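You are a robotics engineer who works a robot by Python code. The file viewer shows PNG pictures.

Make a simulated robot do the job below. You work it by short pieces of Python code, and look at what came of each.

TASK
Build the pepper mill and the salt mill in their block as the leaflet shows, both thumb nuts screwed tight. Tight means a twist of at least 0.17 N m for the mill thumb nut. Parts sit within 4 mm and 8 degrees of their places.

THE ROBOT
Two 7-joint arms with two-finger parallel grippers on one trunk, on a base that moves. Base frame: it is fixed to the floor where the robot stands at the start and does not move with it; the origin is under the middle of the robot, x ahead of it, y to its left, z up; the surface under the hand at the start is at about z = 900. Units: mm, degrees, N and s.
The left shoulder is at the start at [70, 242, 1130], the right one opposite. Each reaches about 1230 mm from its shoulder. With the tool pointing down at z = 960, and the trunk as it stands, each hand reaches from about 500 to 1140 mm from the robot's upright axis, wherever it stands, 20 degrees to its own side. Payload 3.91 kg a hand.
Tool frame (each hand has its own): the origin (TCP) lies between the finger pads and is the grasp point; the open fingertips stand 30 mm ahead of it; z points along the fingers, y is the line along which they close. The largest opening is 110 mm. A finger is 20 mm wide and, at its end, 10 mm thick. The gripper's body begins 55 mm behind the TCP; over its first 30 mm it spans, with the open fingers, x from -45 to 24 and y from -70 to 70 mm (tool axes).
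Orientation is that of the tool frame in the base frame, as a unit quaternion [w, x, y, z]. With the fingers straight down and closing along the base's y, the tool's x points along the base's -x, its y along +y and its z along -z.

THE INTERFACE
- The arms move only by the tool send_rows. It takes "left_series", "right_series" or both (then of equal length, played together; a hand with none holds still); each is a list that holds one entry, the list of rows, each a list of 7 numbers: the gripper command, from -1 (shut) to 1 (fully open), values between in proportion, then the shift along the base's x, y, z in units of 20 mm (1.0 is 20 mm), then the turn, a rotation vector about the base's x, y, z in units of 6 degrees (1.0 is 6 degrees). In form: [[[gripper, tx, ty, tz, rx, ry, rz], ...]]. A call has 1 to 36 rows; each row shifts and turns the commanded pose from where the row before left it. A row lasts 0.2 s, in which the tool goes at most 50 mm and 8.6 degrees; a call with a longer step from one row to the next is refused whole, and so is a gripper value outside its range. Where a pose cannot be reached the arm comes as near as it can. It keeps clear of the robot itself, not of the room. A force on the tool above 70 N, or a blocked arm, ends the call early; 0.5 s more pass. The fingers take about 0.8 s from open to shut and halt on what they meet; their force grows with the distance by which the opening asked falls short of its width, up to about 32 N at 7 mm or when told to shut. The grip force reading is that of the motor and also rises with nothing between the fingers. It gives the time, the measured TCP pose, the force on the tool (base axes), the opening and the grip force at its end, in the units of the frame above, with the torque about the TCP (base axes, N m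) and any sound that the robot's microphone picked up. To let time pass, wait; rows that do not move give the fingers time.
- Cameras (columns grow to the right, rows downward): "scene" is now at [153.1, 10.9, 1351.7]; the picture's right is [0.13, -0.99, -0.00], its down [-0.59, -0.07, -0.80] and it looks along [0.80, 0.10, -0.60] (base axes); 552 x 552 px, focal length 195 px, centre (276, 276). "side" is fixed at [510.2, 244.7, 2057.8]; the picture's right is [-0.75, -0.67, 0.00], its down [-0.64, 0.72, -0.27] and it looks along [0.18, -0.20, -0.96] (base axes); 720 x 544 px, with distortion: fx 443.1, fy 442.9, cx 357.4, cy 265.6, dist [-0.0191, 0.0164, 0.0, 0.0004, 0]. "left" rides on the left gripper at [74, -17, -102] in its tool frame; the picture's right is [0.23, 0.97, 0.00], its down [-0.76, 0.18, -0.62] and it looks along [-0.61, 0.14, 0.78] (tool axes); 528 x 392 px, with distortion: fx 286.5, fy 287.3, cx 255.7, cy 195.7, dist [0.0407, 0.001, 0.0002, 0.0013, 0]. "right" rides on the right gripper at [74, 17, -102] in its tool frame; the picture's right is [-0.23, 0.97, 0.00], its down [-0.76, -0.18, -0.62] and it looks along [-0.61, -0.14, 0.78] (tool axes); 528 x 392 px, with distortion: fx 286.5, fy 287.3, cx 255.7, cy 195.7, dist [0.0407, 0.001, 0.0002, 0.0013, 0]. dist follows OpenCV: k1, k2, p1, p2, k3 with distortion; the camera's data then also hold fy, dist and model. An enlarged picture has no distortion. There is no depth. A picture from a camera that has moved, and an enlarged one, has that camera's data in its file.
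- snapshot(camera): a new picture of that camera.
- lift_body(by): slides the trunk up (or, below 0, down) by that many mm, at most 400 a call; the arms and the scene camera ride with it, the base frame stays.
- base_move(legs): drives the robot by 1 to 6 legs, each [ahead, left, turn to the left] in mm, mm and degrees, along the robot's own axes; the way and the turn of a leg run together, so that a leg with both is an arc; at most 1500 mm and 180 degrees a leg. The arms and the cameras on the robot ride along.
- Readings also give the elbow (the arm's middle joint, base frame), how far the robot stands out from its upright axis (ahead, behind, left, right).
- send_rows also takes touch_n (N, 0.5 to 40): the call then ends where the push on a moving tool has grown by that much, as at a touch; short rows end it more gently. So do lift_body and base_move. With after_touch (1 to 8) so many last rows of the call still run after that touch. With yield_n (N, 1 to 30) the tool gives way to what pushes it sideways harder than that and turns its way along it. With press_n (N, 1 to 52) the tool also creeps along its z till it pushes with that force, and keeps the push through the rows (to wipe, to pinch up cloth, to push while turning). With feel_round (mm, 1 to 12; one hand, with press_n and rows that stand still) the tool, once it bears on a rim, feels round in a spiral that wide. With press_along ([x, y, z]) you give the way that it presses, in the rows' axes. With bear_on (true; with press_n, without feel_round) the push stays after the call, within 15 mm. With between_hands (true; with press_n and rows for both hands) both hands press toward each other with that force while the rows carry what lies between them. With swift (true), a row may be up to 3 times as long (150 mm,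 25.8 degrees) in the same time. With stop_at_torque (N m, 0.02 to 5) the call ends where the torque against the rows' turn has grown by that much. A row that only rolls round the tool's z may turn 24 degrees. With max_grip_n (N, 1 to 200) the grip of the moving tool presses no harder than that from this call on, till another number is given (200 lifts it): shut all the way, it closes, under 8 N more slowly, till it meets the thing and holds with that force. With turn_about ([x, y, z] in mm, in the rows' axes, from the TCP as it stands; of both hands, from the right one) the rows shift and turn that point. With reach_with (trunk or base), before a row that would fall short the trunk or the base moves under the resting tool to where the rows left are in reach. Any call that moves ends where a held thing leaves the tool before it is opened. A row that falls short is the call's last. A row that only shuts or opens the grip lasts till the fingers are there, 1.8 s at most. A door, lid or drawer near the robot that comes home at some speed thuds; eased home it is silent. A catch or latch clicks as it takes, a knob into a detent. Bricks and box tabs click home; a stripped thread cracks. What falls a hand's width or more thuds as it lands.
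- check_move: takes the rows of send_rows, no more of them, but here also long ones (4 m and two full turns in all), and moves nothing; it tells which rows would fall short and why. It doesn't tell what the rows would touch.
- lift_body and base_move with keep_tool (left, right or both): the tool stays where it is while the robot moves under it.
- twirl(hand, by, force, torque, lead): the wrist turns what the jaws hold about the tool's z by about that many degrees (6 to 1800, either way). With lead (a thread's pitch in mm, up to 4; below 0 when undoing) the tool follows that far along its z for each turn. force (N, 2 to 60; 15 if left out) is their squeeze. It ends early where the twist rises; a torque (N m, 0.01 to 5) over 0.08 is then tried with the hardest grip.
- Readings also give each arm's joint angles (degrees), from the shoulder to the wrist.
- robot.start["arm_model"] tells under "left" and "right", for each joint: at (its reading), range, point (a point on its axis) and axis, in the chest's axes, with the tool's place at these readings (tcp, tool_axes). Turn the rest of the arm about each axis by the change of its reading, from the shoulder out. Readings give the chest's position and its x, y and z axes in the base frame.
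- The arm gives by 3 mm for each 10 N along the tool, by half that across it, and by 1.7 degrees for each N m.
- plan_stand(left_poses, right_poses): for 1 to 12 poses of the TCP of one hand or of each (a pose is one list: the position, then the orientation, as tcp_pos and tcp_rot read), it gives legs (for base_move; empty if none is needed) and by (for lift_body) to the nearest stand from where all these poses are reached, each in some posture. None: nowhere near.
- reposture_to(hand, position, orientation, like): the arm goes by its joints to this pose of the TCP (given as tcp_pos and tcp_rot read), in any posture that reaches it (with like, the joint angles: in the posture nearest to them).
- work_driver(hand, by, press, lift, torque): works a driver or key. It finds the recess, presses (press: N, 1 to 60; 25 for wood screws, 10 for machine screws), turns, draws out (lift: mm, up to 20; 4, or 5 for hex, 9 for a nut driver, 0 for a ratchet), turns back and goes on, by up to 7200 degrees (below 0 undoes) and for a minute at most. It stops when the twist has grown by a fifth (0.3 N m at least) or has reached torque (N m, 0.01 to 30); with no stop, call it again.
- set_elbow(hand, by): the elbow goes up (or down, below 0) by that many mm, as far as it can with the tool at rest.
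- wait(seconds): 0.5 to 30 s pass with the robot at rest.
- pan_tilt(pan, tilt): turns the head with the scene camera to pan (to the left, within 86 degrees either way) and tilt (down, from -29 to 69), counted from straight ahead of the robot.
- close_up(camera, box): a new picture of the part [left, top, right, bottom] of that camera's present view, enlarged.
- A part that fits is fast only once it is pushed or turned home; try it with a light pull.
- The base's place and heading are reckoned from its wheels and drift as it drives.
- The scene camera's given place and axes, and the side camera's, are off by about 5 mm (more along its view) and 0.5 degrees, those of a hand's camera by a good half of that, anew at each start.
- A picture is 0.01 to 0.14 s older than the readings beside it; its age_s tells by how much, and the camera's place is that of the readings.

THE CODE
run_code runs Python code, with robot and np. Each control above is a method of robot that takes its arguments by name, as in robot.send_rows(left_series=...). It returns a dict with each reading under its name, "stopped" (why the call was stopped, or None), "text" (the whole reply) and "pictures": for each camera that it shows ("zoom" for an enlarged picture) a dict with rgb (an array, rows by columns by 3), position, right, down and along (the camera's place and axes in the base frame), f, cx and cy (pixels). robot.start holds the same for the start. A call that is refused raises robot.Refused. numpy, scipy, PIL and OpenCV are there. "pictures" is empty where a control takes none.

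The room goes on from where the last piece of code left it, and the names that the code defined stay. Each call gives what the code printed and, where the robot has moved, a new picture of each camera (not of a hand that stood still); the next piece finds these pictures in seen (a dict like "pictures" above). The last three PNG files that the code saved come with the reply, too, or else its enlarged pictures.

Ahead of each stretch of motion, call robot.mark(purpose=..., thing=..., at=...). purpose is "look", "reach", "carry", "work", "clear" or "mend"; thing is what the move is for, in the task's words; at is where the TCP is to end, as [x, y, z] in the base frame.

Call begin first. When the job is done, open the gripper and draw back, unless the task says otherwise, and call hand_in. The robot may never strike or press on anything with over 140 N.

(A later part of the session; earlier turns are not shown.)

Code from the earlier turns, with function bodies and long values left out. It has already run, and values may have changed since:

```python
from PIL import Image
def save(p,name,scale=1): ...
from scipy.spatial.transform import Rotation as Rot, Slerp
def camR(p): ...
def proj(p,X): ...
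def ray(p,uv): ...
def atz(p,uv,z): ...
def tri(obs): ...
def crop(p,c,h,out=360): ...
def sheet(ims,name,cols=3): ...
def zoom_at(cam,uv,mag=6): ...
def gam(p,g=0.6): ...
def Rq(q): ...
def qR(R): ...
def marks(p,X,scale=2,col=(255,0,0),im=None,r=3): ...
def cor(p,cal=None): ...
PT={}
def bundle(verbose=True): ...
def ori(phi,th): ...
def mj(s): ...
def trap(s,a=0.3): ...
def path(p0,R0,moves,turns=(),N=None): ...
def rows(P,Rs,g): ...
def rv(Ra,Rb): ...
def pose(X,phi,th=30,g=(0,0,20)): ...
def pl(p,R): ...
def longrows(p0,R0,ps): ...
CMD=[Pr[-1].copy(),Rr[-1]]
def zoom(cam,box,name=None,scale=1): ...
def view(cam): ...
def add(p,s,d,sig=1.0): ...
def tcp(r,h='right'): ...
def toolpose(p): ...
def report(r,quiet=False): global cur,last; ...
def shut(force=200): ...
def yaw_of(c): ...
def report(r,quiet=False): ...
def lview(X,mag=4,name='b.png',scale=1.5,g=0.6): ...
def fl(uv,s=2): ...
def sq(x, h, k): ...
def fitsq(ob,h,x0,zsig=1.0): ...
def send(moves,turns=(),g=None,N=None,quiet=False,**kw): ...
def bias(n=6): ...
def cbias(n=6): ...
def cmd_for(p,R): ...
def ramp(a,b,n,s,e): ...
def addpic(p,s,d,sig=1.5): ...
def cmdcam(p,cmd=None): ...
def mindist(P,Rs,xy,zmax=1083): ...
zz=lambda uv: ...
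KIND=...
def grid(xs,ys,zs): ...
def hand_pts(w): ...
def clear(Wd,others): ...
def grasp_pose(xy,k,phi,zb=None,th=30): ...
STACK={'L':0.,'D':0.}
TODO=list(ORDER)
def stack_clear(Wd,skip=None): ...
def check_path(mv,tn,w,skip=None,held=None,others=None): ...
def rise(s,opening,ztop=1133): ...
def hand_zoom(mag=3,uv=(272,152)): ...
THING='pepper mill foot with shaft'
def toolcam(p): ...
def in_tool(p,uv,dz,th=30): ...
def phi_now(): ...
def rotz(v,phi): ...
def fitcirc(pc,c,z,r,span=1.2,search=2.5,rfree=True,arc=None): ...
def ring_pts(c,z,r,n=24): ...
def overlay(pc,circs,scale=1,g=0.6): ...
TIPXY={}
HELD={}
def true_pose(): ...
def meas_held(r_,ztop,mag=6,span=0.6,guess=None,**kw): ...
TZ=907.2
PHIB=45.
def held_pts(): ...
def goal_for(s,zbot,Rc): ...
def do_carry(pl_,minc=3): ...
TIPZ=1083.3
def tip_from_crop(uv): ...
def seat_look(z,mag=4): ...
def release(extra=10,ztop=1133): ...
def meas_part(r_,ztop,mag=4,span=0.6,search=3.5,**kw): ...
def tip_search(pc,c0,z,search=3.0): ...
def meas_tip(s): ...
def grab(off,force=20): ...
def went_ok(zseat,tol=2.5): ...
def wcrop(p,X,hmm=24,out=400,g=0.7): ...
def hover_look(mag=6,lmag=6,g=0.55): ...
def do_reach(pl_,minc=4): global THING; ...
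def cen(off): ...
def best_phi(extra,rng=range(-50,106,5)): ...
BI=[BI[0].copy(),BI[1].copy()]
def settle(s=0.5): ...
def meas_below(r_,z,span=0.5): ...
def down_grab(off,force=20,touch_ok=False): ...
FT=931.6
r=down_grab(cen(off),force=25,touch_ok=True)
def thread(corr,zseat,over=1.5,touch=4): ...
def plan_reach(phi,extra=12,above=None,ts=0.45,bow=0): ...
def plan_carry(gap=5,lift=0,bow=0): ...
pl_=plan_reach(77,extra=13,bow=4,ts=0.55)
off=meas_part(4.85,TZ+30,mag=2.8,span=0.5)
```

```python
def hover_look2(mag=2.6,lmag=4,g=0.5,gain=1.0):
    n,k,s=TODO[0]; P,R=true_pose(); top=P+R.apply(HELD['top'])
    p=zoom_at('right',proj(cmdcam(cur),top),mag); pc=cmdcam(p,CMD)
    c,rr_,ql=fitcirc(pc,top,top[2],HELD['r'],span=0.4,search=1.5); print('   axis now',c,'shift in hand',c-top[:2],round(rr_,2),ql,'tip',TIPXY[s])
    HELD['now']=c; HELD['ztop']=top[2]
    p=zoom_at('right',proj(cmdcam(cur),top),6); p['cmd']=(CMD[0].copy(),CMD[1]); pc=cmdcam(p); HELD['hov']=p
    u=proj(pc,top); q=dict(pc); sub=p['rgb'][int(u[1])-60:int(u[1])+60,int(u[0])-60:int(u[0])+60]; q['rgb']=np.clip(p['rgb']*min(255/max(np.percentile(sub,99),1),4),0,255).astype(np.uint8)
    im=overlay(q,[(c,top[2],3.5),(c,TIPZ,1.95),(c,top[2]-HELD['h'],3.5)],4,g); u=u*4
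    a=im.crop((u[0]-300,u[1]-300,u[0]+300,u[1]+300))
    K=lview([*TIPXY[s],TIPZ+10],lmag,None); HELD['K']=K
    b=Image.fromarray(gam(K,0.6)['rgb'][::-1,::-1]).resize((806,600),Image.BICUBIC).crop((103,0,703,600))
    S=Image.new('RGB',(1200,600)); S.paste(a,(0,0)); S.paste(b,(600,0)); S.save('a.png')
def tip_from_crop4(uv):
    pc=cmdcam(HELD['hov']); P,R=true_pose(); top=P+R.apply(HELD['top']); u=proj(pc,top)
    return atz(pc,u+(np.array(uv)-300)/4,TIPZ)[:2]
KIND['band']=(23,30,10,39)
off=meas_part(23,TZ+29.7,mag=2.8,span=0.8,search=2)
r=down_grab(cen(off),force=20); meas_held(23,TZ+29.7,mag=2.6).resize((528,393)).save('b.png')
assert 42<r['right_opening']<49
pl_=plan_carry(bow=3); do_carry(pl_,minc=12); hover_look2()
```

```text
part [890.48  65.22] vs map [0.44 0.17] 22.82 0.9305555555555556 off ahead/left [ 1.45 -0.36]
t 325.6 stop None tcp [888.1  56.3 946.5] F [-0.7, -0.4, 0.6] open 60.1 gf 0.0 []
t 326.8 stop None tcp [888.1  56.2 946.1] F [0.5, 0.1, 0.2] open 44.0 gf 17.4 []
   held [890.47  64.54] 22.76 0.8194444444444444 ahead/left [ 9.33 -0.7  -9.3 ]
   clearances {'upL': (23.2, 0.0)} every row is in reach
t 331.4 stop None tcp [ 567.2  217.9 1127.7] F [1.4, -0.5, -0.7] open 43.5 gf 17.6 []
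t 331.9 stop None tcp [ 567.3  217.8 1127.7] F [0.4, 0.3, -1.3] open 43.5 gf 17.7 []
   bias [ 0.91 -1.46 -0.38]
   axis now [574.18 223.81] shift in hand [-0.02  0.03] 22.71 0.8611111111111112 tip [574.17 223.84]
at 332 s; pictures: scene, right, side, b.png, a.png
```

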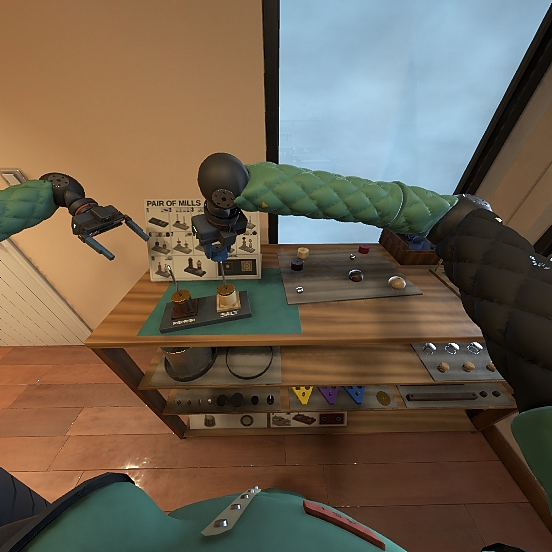

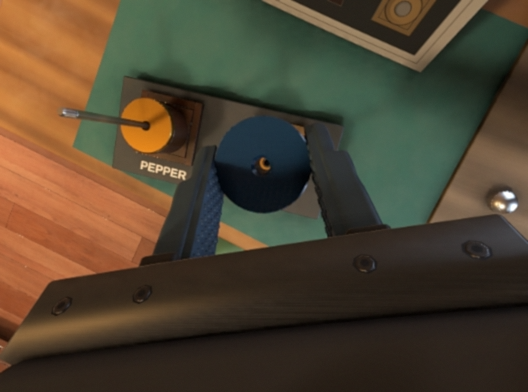

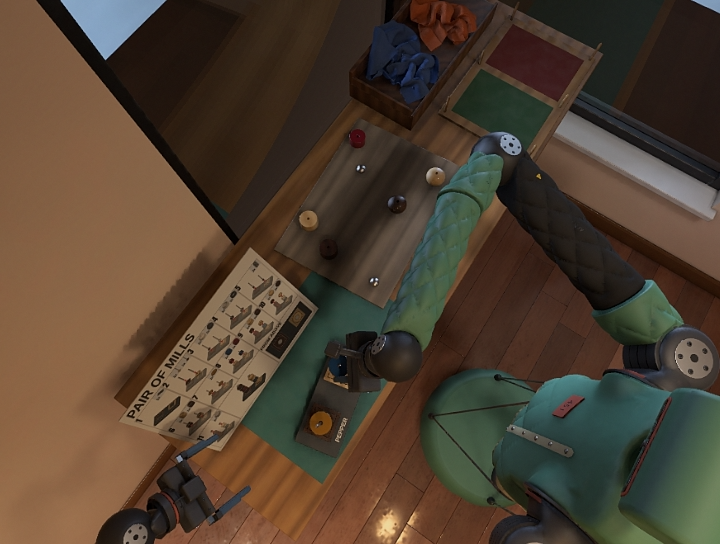

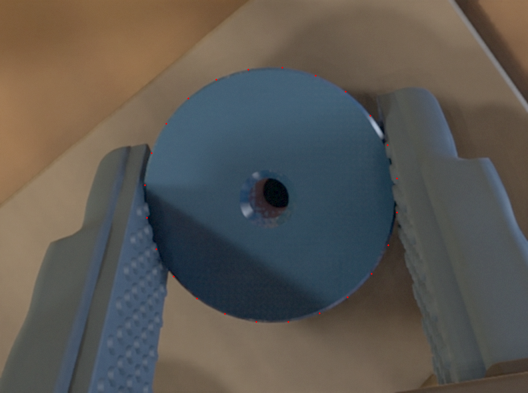

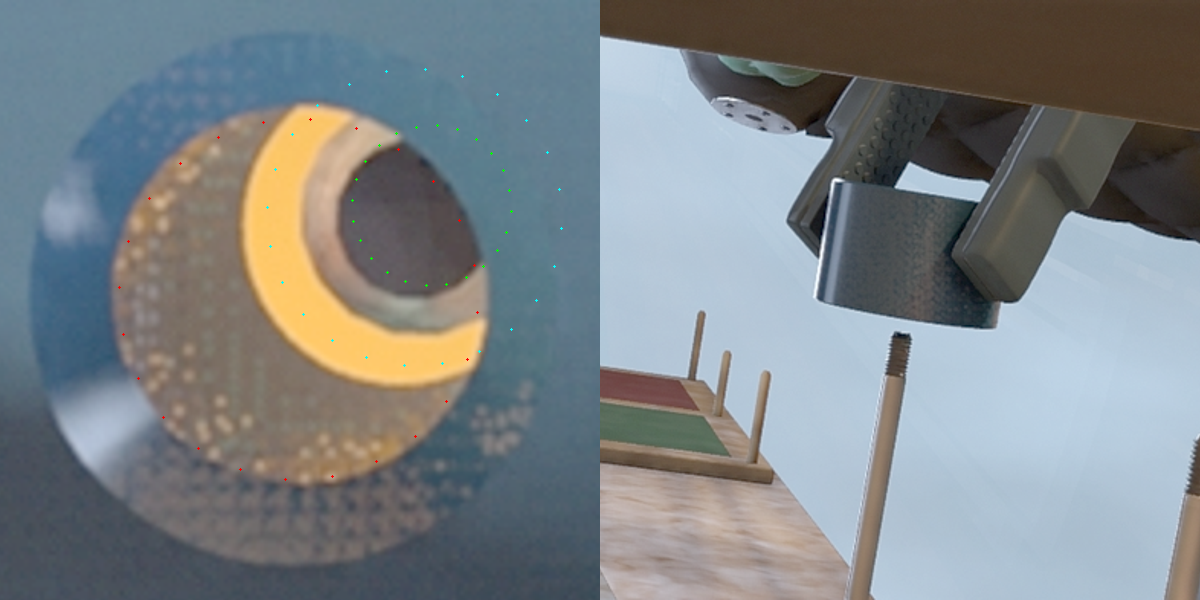

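```python
thread(tip_from_crop4((417,216))-HELD['now'],FT+47,over=1.0,touch=4); assert went_ok(FT+47)
STACK['L']=77; release()
pl_=plan_reach(15,extra=14); do_reach(pl_,minc=12); off=meas_part(22.8,TZ+29.7,mag=2.8,span=0.8,search=2.5)
```

```text
t 339.3 stop stopped in row 32 (right hand): the force on the tool changed by as much as was asked; the commanded pose now lies on the row's line, as far along as the tool got tcp [ 567.6  217.7 1017.3] F [0.1, -0.5, -0.7] open 43.5 gf 18.3 ["stopped in row 32 (right hand): the force on the tool changed by as much as was asked; the commanded pose now lies on the row's line, as far along as the tool got"]
   went 110.2 of 110.1
   underside over seat -0.1
t 342.2 stop None tcp [ 565.2  217.6 1133.1] F [-0.9, 0.1, 0.2] open 55.9 gf 0.1 []
t 342.7 stop None tcp [ 565.2  217.5 1132.8] F [0.6, 0.1, 0.0] open 55.9 gf 0.1 []
   bias [ 0.64 -1.21 -0.42]
   tip L [573.37 223.84]
   clearances {'shaftL': (18.9, 3.5)} every row is in reach
t 348.8 stop None tcp [ 976.5 -294.5  978.5] F [0.0, -0.6, 0.0] open 59.7 gf 0.1 []
t 349.3 stop None tcp [ 976.9 -294.8  978. ] F [0.2, -0.6, 0.3] open 59.7 gf 0.1 []
   bias [ 0.57 -1.38 -0.22]
   part [ 986.97 -292.57] vs map [-0.09 -0.87] 22.37 0.75 off ahead/left [-0.05 -0.09]
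at 349 s; pictures: scene, right, side, a.png, b.png
```

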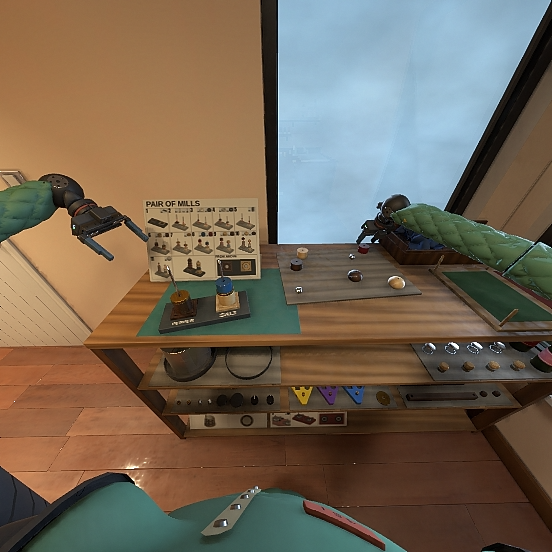

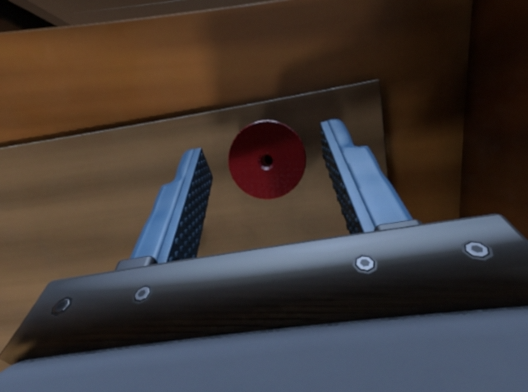

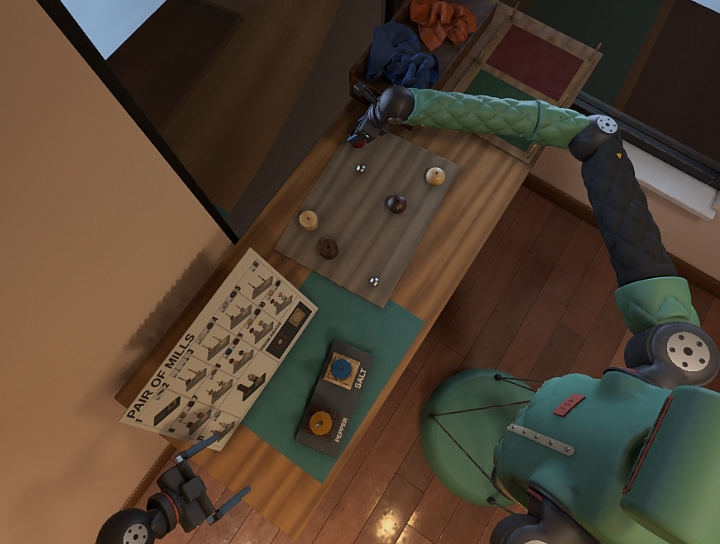

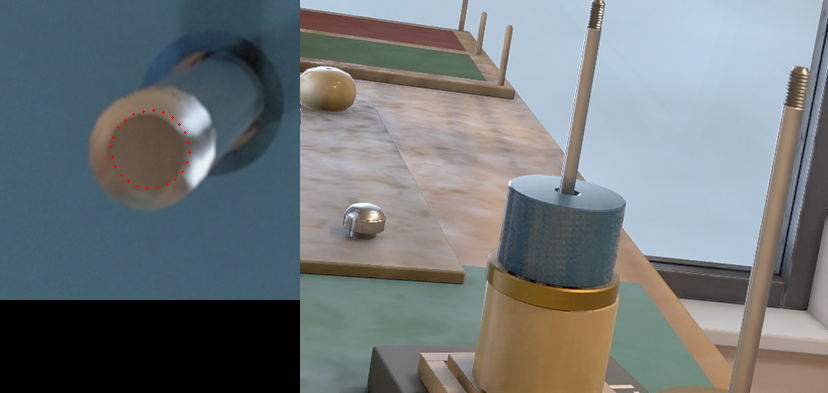

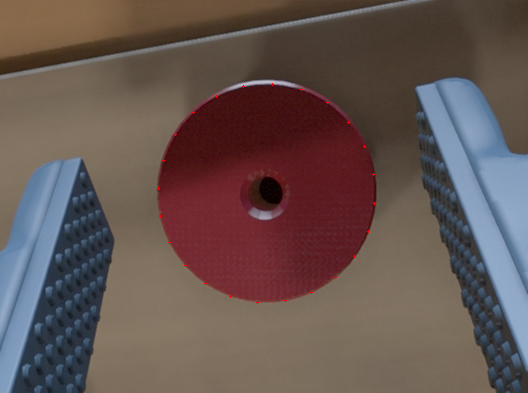

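```python
r=down_grab(cen(off),force=20); meas_held(22.8,TZ+29.7,mag=2.6)
assert 42<r['right_opening']<49
pl_=plan_carry(); do_carry(pl_,minc=12); hover_look2()
```

```text
t 351.8 stop None tcp [ 977.4 -295.1  946.7] F [0.5, 0.6, -1.1] open 59.7 gf 0.0 []
t 353.0 stop None tcp [ 977.3 -295.3  946.5] F [-0.4, 0.5, -0.8] open 44.0 gf 19.1 []
   held [ 988.19 -292.32] 22.67 0.75 ahead/left [11.24 -0.62 -9.3 ]
   clearances {'shaftL': (20.8, 22.5)} every row is in reach
t 359.5 stop None tcp [ 517.4  338.5 1127.7] F [-1.1, 0.0, 0.0] open 44.0 gf 18.1 []
t 360.0 stop None tcp [ 517.8  338.5 1128. ] F [0.3, 1.0, -0.8] open 44.0 gf 18.7 []
   bias [-0.12 -1.44 -0.2 ]
   axis now [526.88 345.71] shift in hand [-0.03 -0.06] 22.63 1.0 tip [527.55 345.9 ]
at 360 s; pictures: scene, right, side, a.png
```

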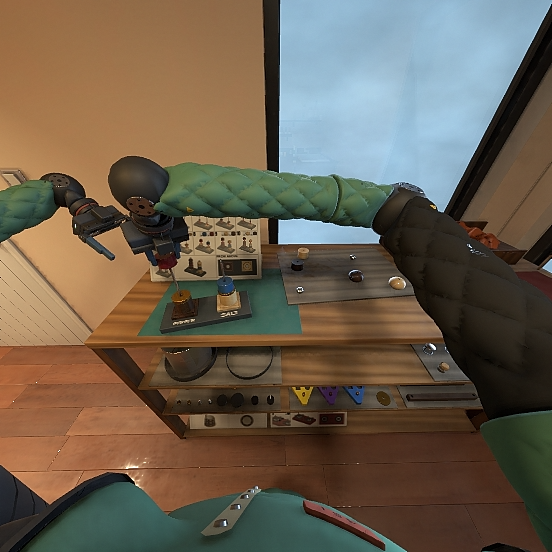

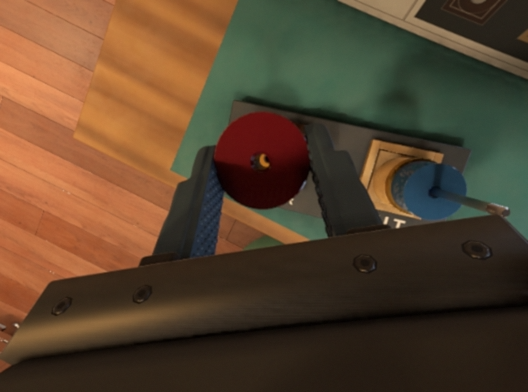

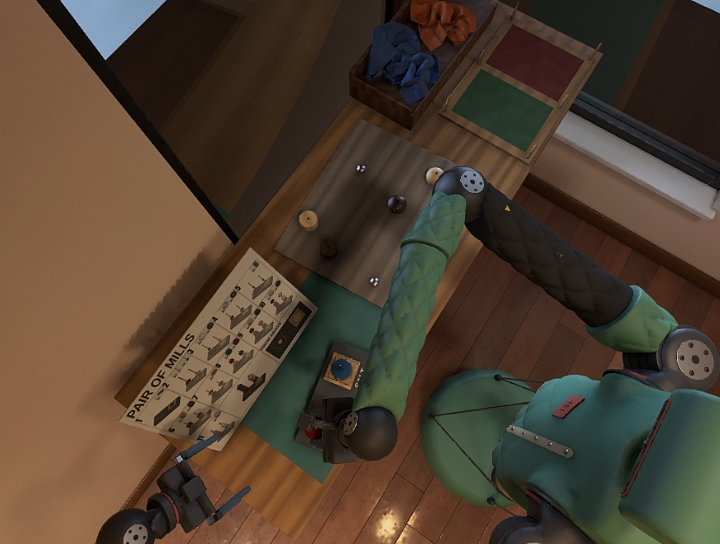

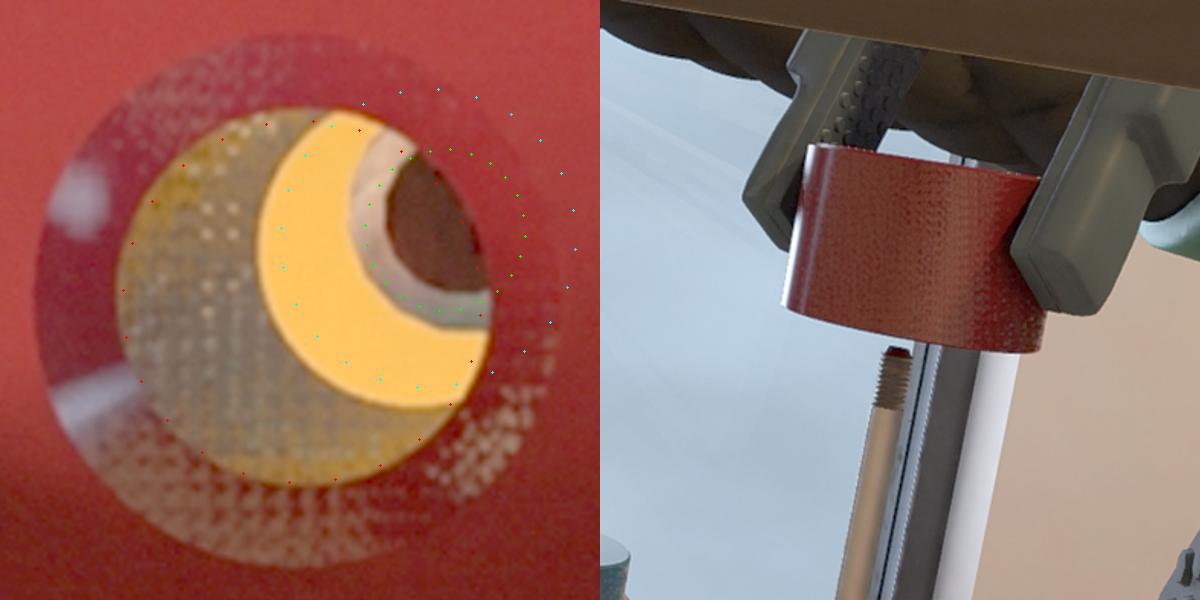

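```python
thread(tip_from_crop4((467,210))-HELD['now'],FT+47,over=0.5,touch=4); assert went_ok(FT+47)
STACK['D']=77; release()
K=lview([830,0,922],6,'b.png',1.6)
v=view('scene'); Z=zoom_at('scene',proj(cor(v),[860,0,922]),6); crop(gam(Z,0.6),proj(cor(Z),[860,0,922]),110,660).save('c.png')
```

```text
t 367.4 stop stopped in row 32 (right hand): the force on the tool changed by as much as was asked; the commanded pose now lies on the row's line, as far along as the tool got tcp [ 519.5  339.3 1018.2] F [0.3, -0.6, 0.1] open 44.0 gf 18.6 ["stopped in row 32 (right hand): the force on the tool changed by as much as was asked; the commanded pose now lies on the row's line, as far along as the tool got"]
   went 109.3 of 109.7
   underside over seat 0.5
t 370.4 stop None tcp [ 519.2  338.9 1132.7] F [0.3, -0.3, 0.0] open 56.1 gf 0.0 []
t 370.9 stop None tcp [ 519.2  338.8 1132.5] F [0.4, 0.4, 0.0] open 56.1 gf 0.0 []
   bias [-0.25 -1.32  0.01]
   tip D [527.45 345.8 ]
at 371 s; pictures: scene, right, side, a.png, b.png, c.png
```

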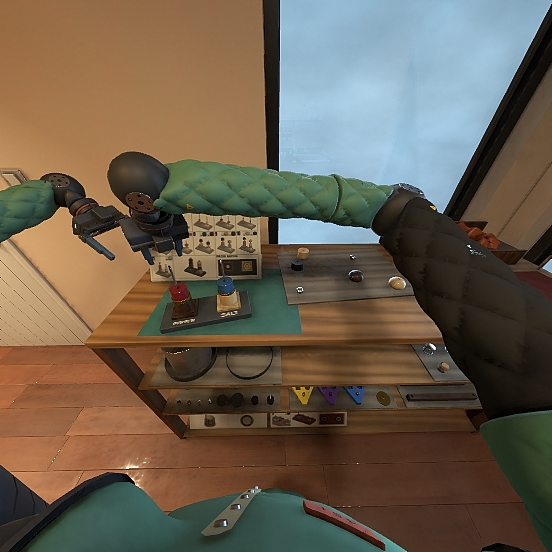

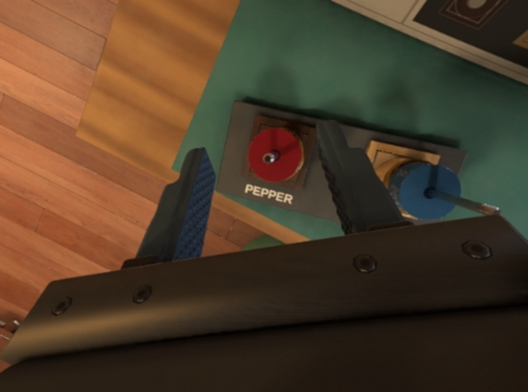

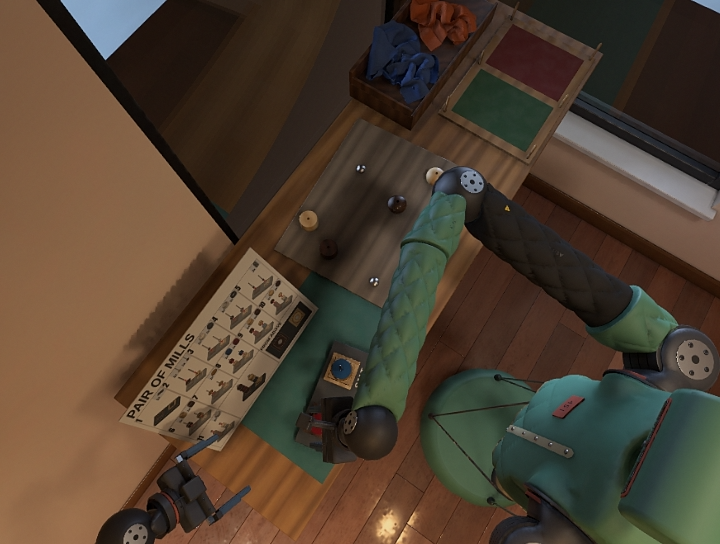

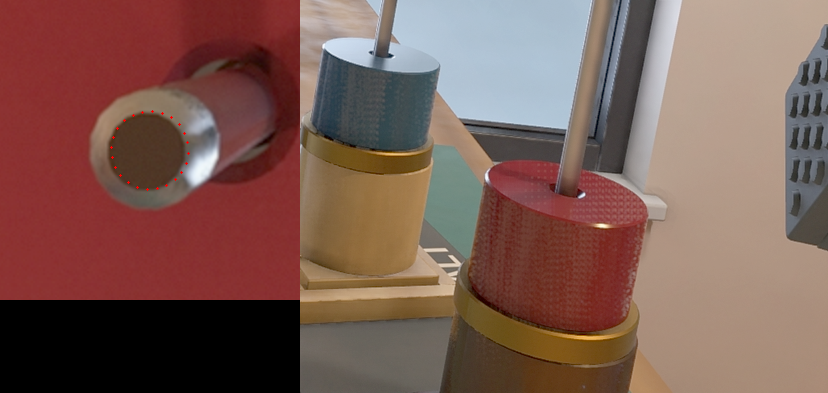

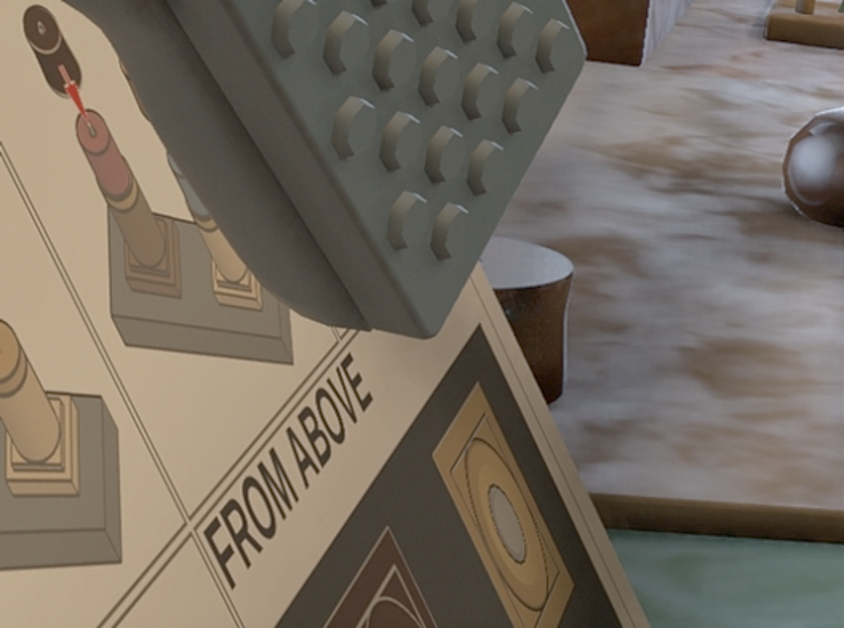

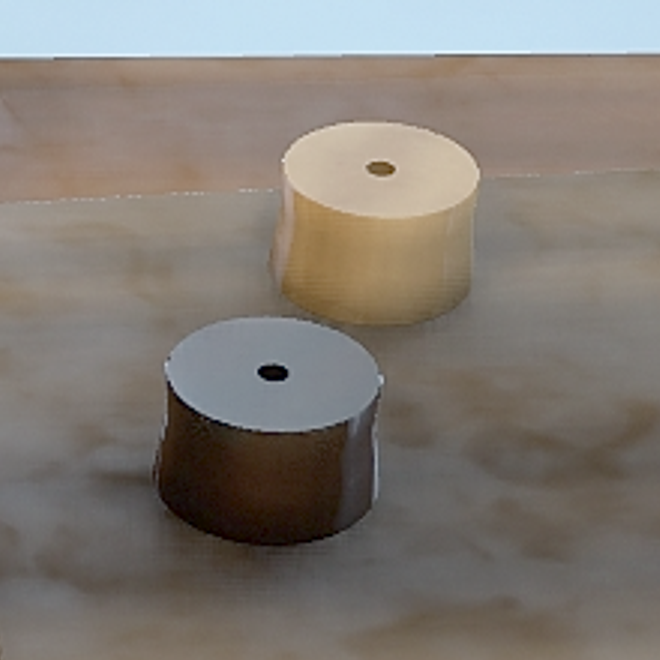

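```python
KIND['up']=(25.5,30,8,35.5)
pl_=plan_reach(35,extra=13,bow=3,ts=0.5); do_reach(pl_,minc=12); off=meas_part(3.75,TZ+30,mag=2.8,span=0.5,search=3)
```

```text
clearances {'shaftL': (18.7, 5.5)} every row is in reach
t 376.2 stop None tcp [909.2 -16.  978.4] F [-0.4, 0.1, 0.3] open 64.0 gf 0.1 []
t 376.7 stop None tcp [909.1 -16.2 978.4] F [0.6, -0.5, 0.1] open 64.0 gf 0.1 []
   bias [ 0.45 -1.56 -0.05]
   part [914.71 -11.02] vs map [-0.07 -0.7 ] 3.57 1.0 off ahead/left [-0.55  0.55]
at 377 s; pictures: scene, right, side, b.png
```

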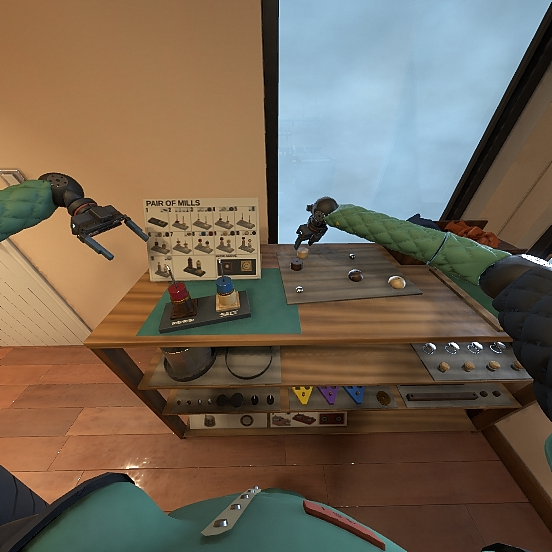

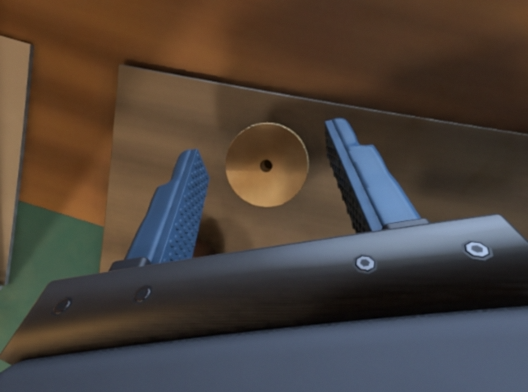

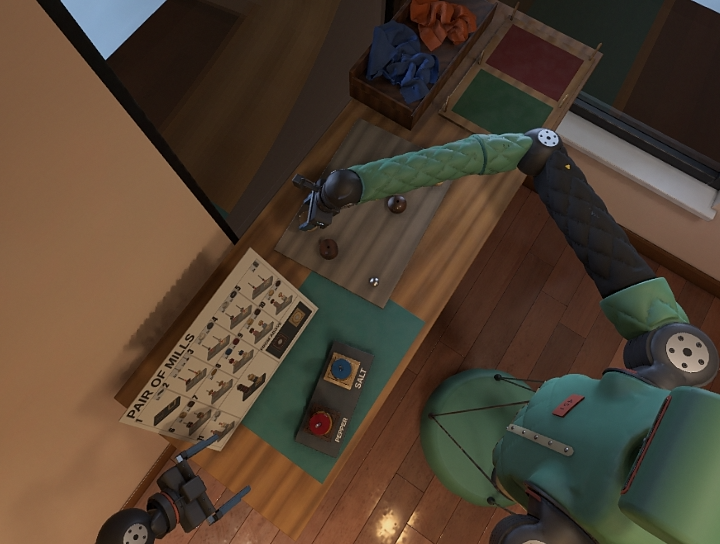

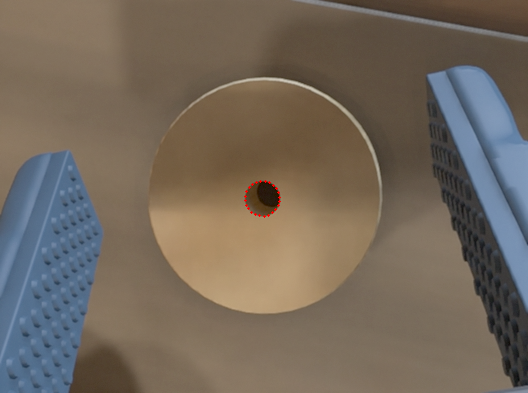

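```python
r=down_grab(cen(off),force=22); meas_held(3.55,TZ+30,mag=6)
assert 43<r['right_opening']<52
pl_=plan_carry(bow=2); do_carry(pl_,minc=12); hover_look2(mag=6)
```

```text
t 379.5 stop None tcp [907.5 -14.1 943.1] F [0.8, 0.3, 0.2] open 64.0 gf 0.1 []
t 381.0 stop None tcp [907.9 -14.4 943.8] F [0.9, 0.1, 1.3] open 48.2 gf 19.1 []
   held [915.05 -11.02] 3.63 0.9166666666666666 ahead/left [ 8.28 -0.74 -5.5 ]
   clearances {} every row is in reach
t 385.8 stop None tcp [ 566.6  218.9 1124.5] F [-0.4, 0.2, 0.5] open 48.2 gf 19.0 []
t 386.3 stop None tcp [ 566.9  218.7 1124.4] F [0.2, 0.8, -1.5] open 48.2 gf 19.0 []
   bias [ 0.55 -1.72  0.12]
   axis now [573.48 223.67] shift in hand [0.   0.01] 3.62 1.0 tip [573.37 223.84]
at 386 s; pictures: scene, right, side, a.png
```

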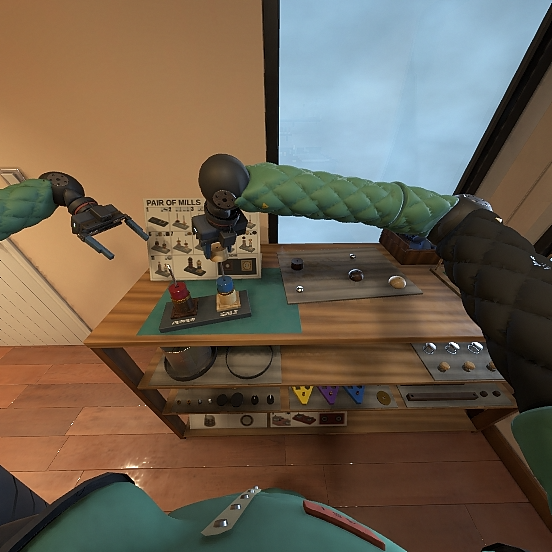

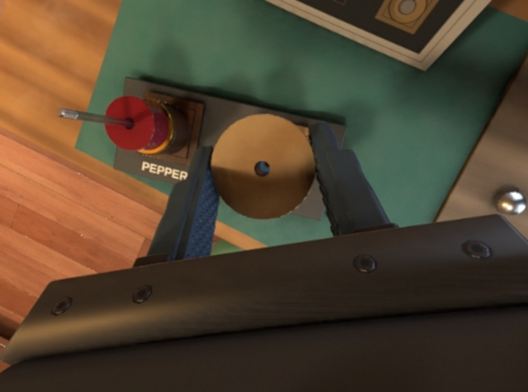

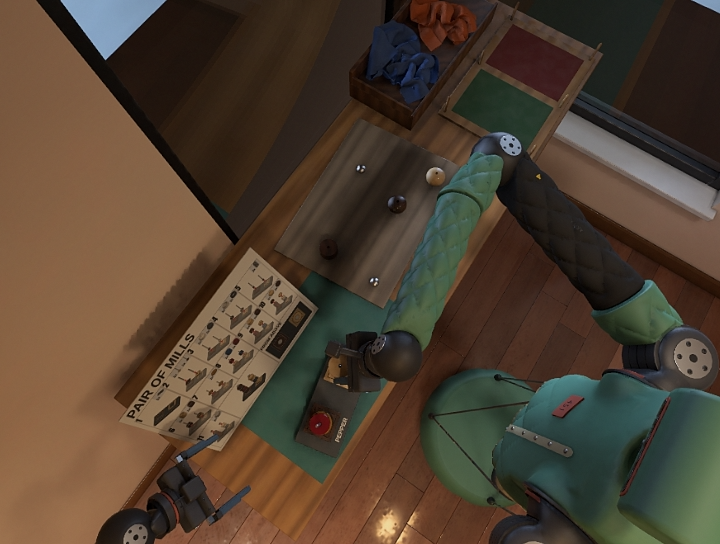

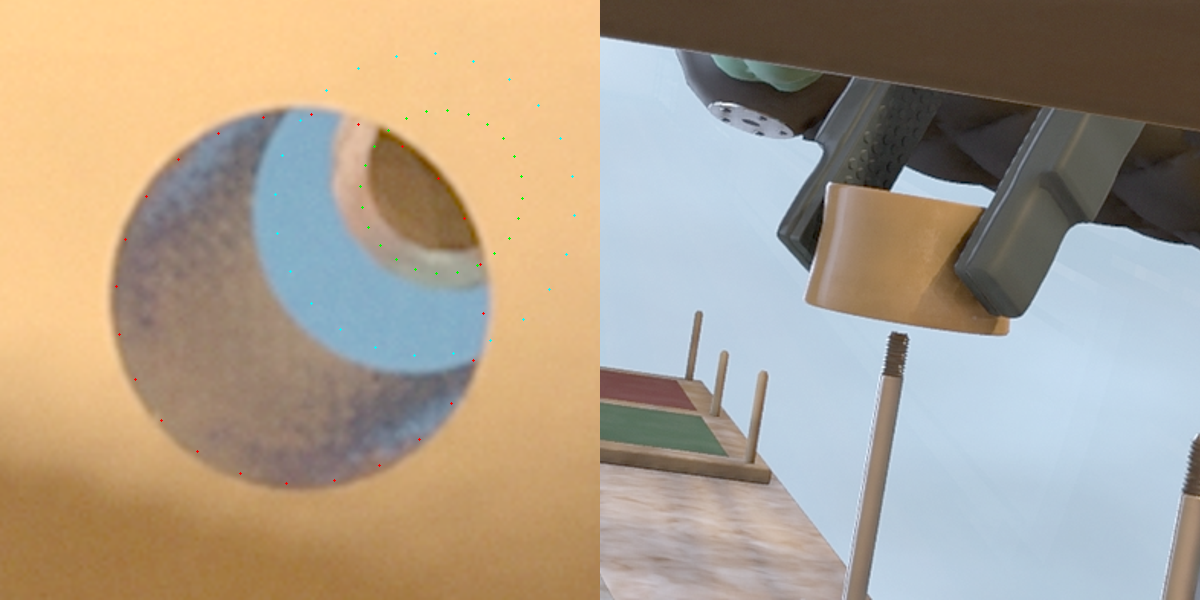

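```python
thread(tip_from_crop4((450,169))-HELD['now'],FT+77,over=0.5,touch=4); assert went_ok(FT+77)
STACK['L']=107; release()
pl_=plan_reach(45,extra=13,bow=1,ts=0.5); do_reach(pl_,minc=12); off=meas_part(3.6,TZ+30,mag=2.8,span=0.5,search=3)
```

```text
t 392.0 stop stopped in row 25 (right hand): the force on the tool changed by as much as was asked; the commanded pose now lies on the row's line, as far along as the tool got tcp [ 567.1  219.1 1045.5] F [-0.2, 0.3, 0.3] open 48.2 gf 19.3 ["stopped in row 25 (right hand): the force on the tool changed by as much as was asked; the commanded pose now lies on the row's line, as far along as the tool got"]
   went 78.6 of 79.9
   underside over seat 1.3
t 394.7 stop None tcp [ 567.7  219.7 1133.9] F [-0.7, -0.7, -0.5] open 61.0 gf 0.0 []
t 395.2 stop None tcp [ 567.8  219.8 1134.1] F [0.4, 0.6, -0.4] open 61.0 gf 0.1 []
   bias [ 0.43 -1.34  0.27]
   tip L [573.67 224.54]
   clearances {'shaftL': (20.8, 3.0)} every row is in reach
t 399.3 stop None tcp [811.2   6.4 978.1] F [-0.3, -0.4, -0.1] open 64.0 gf 0.0 []
t 399.8 stop None tcp [810.3   7.2 978.3] F [0.2, 0.4, 0.4] open 64.0 gf 0.1 []
   bias [-0.92 -1.13 -0.19]
   part [817.34  12.35] vs map [-0.52 -0.76] 3.61 1.0 off ahead/left [ 0.32 -0.85]
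at 400 s; pictures: scene, right, side, a.png, b.png
```

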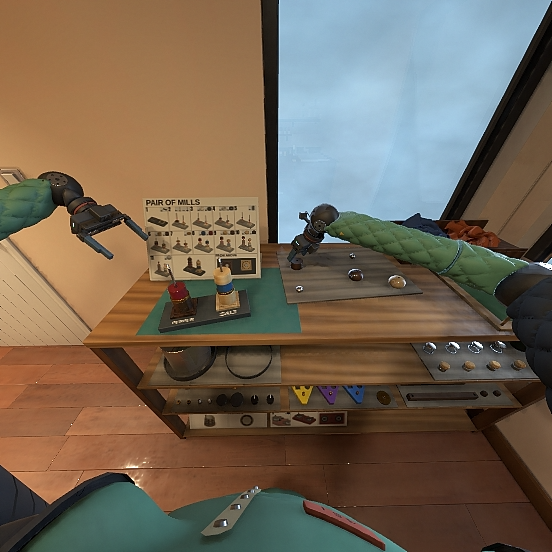

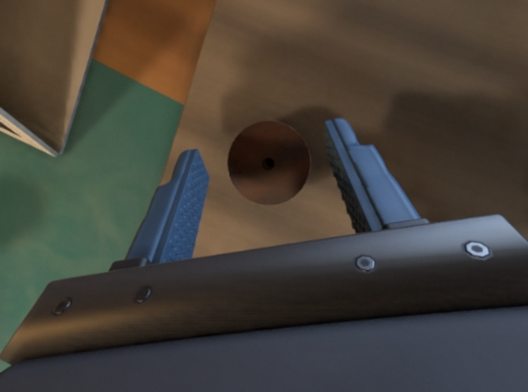

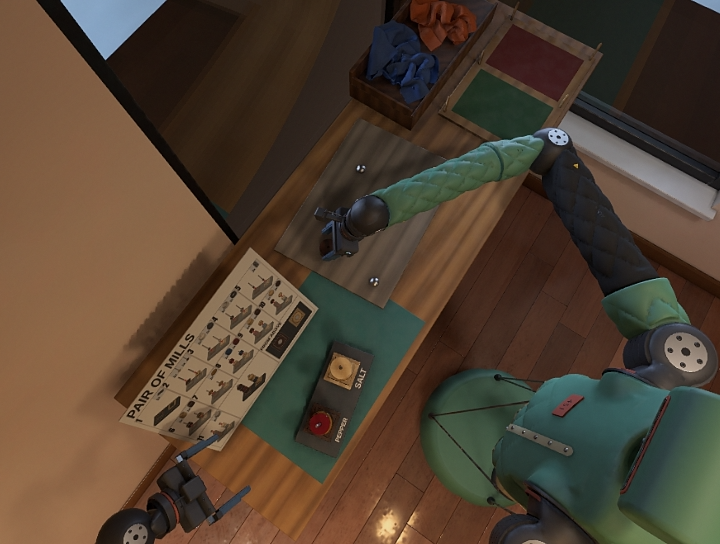

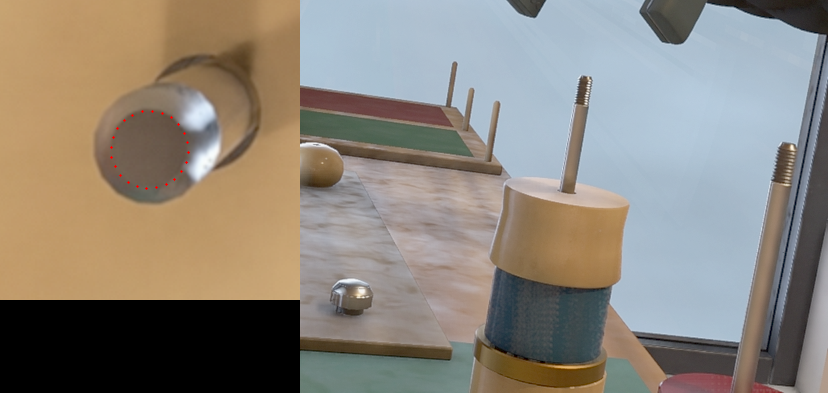

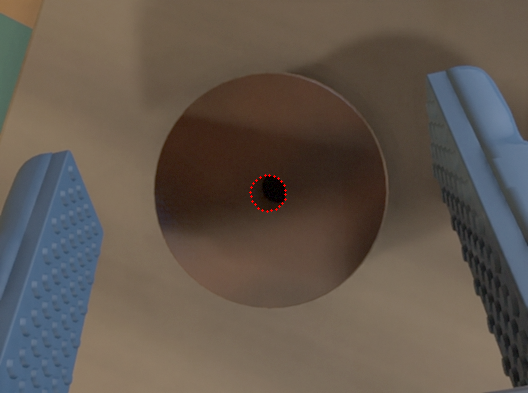

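```python
r=down_grab(cen(off),force=22); meas_held(3.6,TZ+30,mag=6)
assert 43<r['right_opening']<52
pl_=plan_carry(bow=2); do_carry(pl_,minc=12); hover_look2(mag=6)
```

```text
t 402.3 stop None tcp [812.    7.4 943.6] F [-0.4, 0.0, 0.5] open 64.0 gf 0.1 []
t 403.7 stop None tcp [812.    6.9 943.9] F [-0.7, 0.7, 1.2] open 48.0 gf 18.9 []
   held [817.91  12.73] 3.61 0.9861111111111112 ahead/left [ 8.67 -0.69 -5.5 ]
   clearances {'shaftL': (19.2, 14.5)} every row is in reach
t 408.8 stop None tcp [ 521.1  339.5 1125.4] F [-0.2, -0.3, -0.3] open 48.0 gf 18.7 []
t 409.3 stop None tcp [ 521.6  339.5 1125.6] F [-0.3, -0.3, -0.5] open 48.0 gf 18.9 []
   bias [-0.26 -1.17  0.76]
   axis now [528.13 345.77] shift in hand [0.02 0.02] 3.63 1.0 tip [527.45 345.8 ]
at 409 s; pictures: scene, right, side, a.png
```

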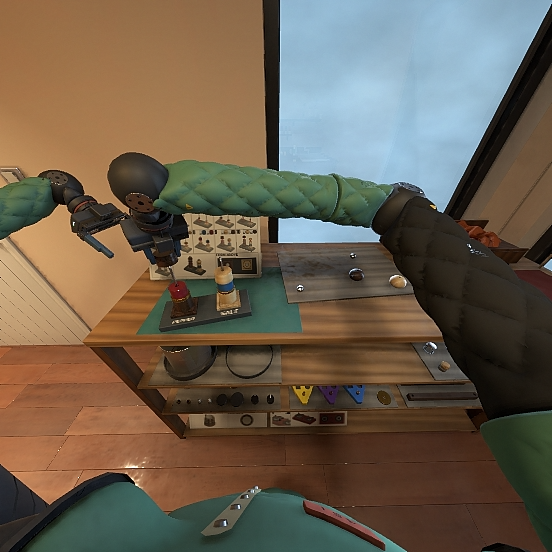

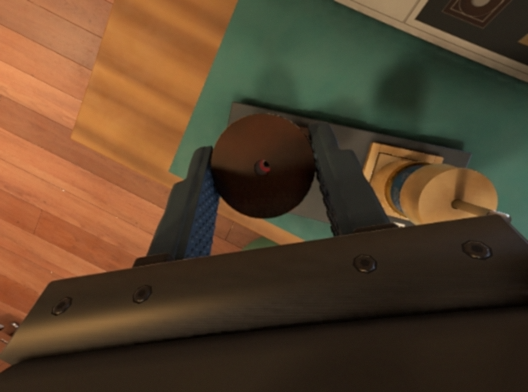

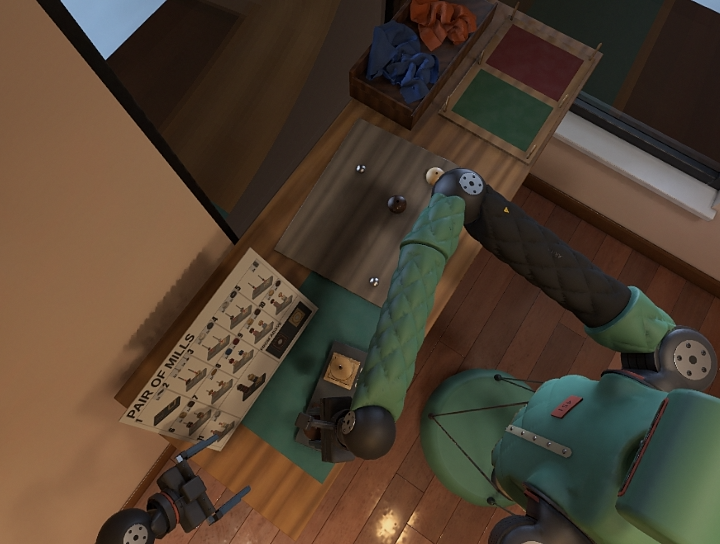

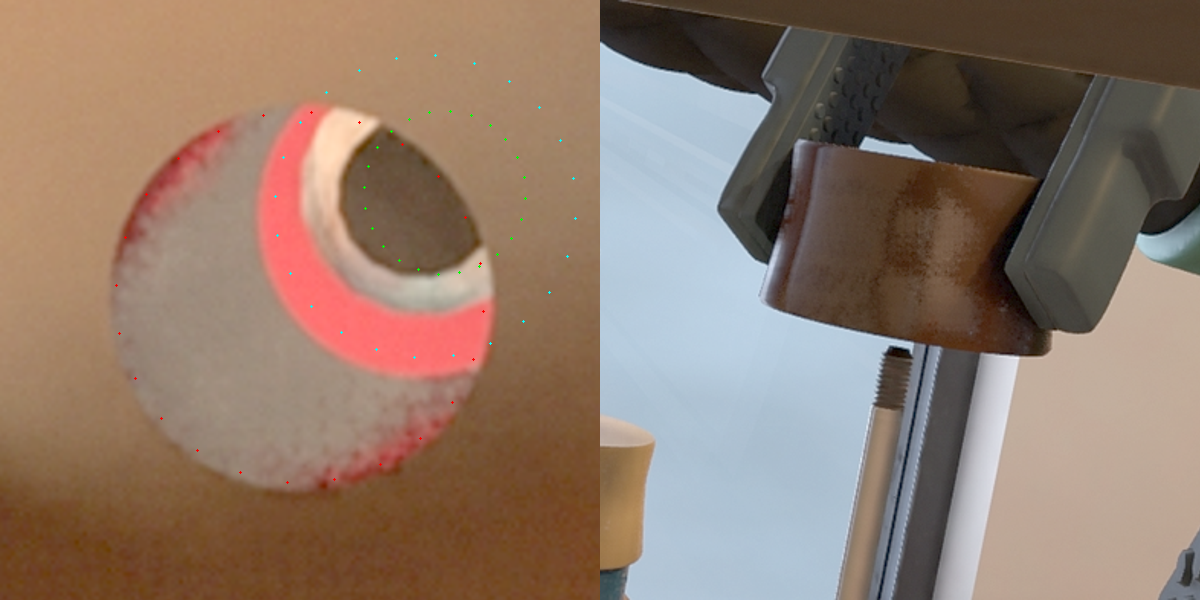

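```python
thread(tip_from_crop4((420,193))-HELD['now'],FT+78,over=0.5,touch=4); assert went_ok(FT+78)
STACK['D']=108; release()
KIND['knob']=(26,35,10,35.5)
pl_=plan_reach(35,extra=14); do_reach(pl_,minc=12); off=meas_part(3.6,TZ+34.5,mag=2.8,span=0.5,search=3)
K=lview([*PT['knobD'][:2],922],6,'c.png',1.2)
```

```text
t 415.1 stop stopped in row 25 (right hand): the force on the tool changed by as much as was asked; the commanded pose now lies on the row's line, as far along as the tool got tcp [ 521.3  340.7 1045.7] F [0.3, 0.5, 0.1] open 48.0 gf 18.3 ["stopped in row 25 (right hand): the force on the tool changed by as much as was asked; the commanded pose now lies on the row's line, as far along as the tool got"]
   went 78.7 of 79.6
   underside over seat 0.9
t 417.8 stop None tcp [ 520.1  341.1 1134. ] F [-0.2, 0.8, -0.2] open 61.2 gf 0.1 []
t 418.3 stop None tcp [ 520.   341.1 1133.7] F [1.0, 0.8, 0.1] open 61.2 gf 0.0 []
   bias [-0.74 -1.42  0.39]
   tip D [527.25 345.6 ]
   clearances {'shaftD': (23.2, 3.0), 'shaftL': (18.9, 6.0)} every row is in reach
t 424.5 stop None tcp [ 731.6 -357.1  983. ] F [0.3, -0.2, 0.4] open 66.1 gf 0.0 []
t 425.0 stop None tcp [ 731.7 -357.1  983.4] F [-0.3, -0.8, -0.9] open 66.1 gf 0.1 []
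   bias [-0.81 -2.5   0.25]
   part [ 740.17 -350.96] vs map [-0.02 -1.43] 3.51 0.9166666666666666 off ahead/left [0.19 0.17]
at 425 s; pictures: scene, right, side, a.png, b.png, c.png
```

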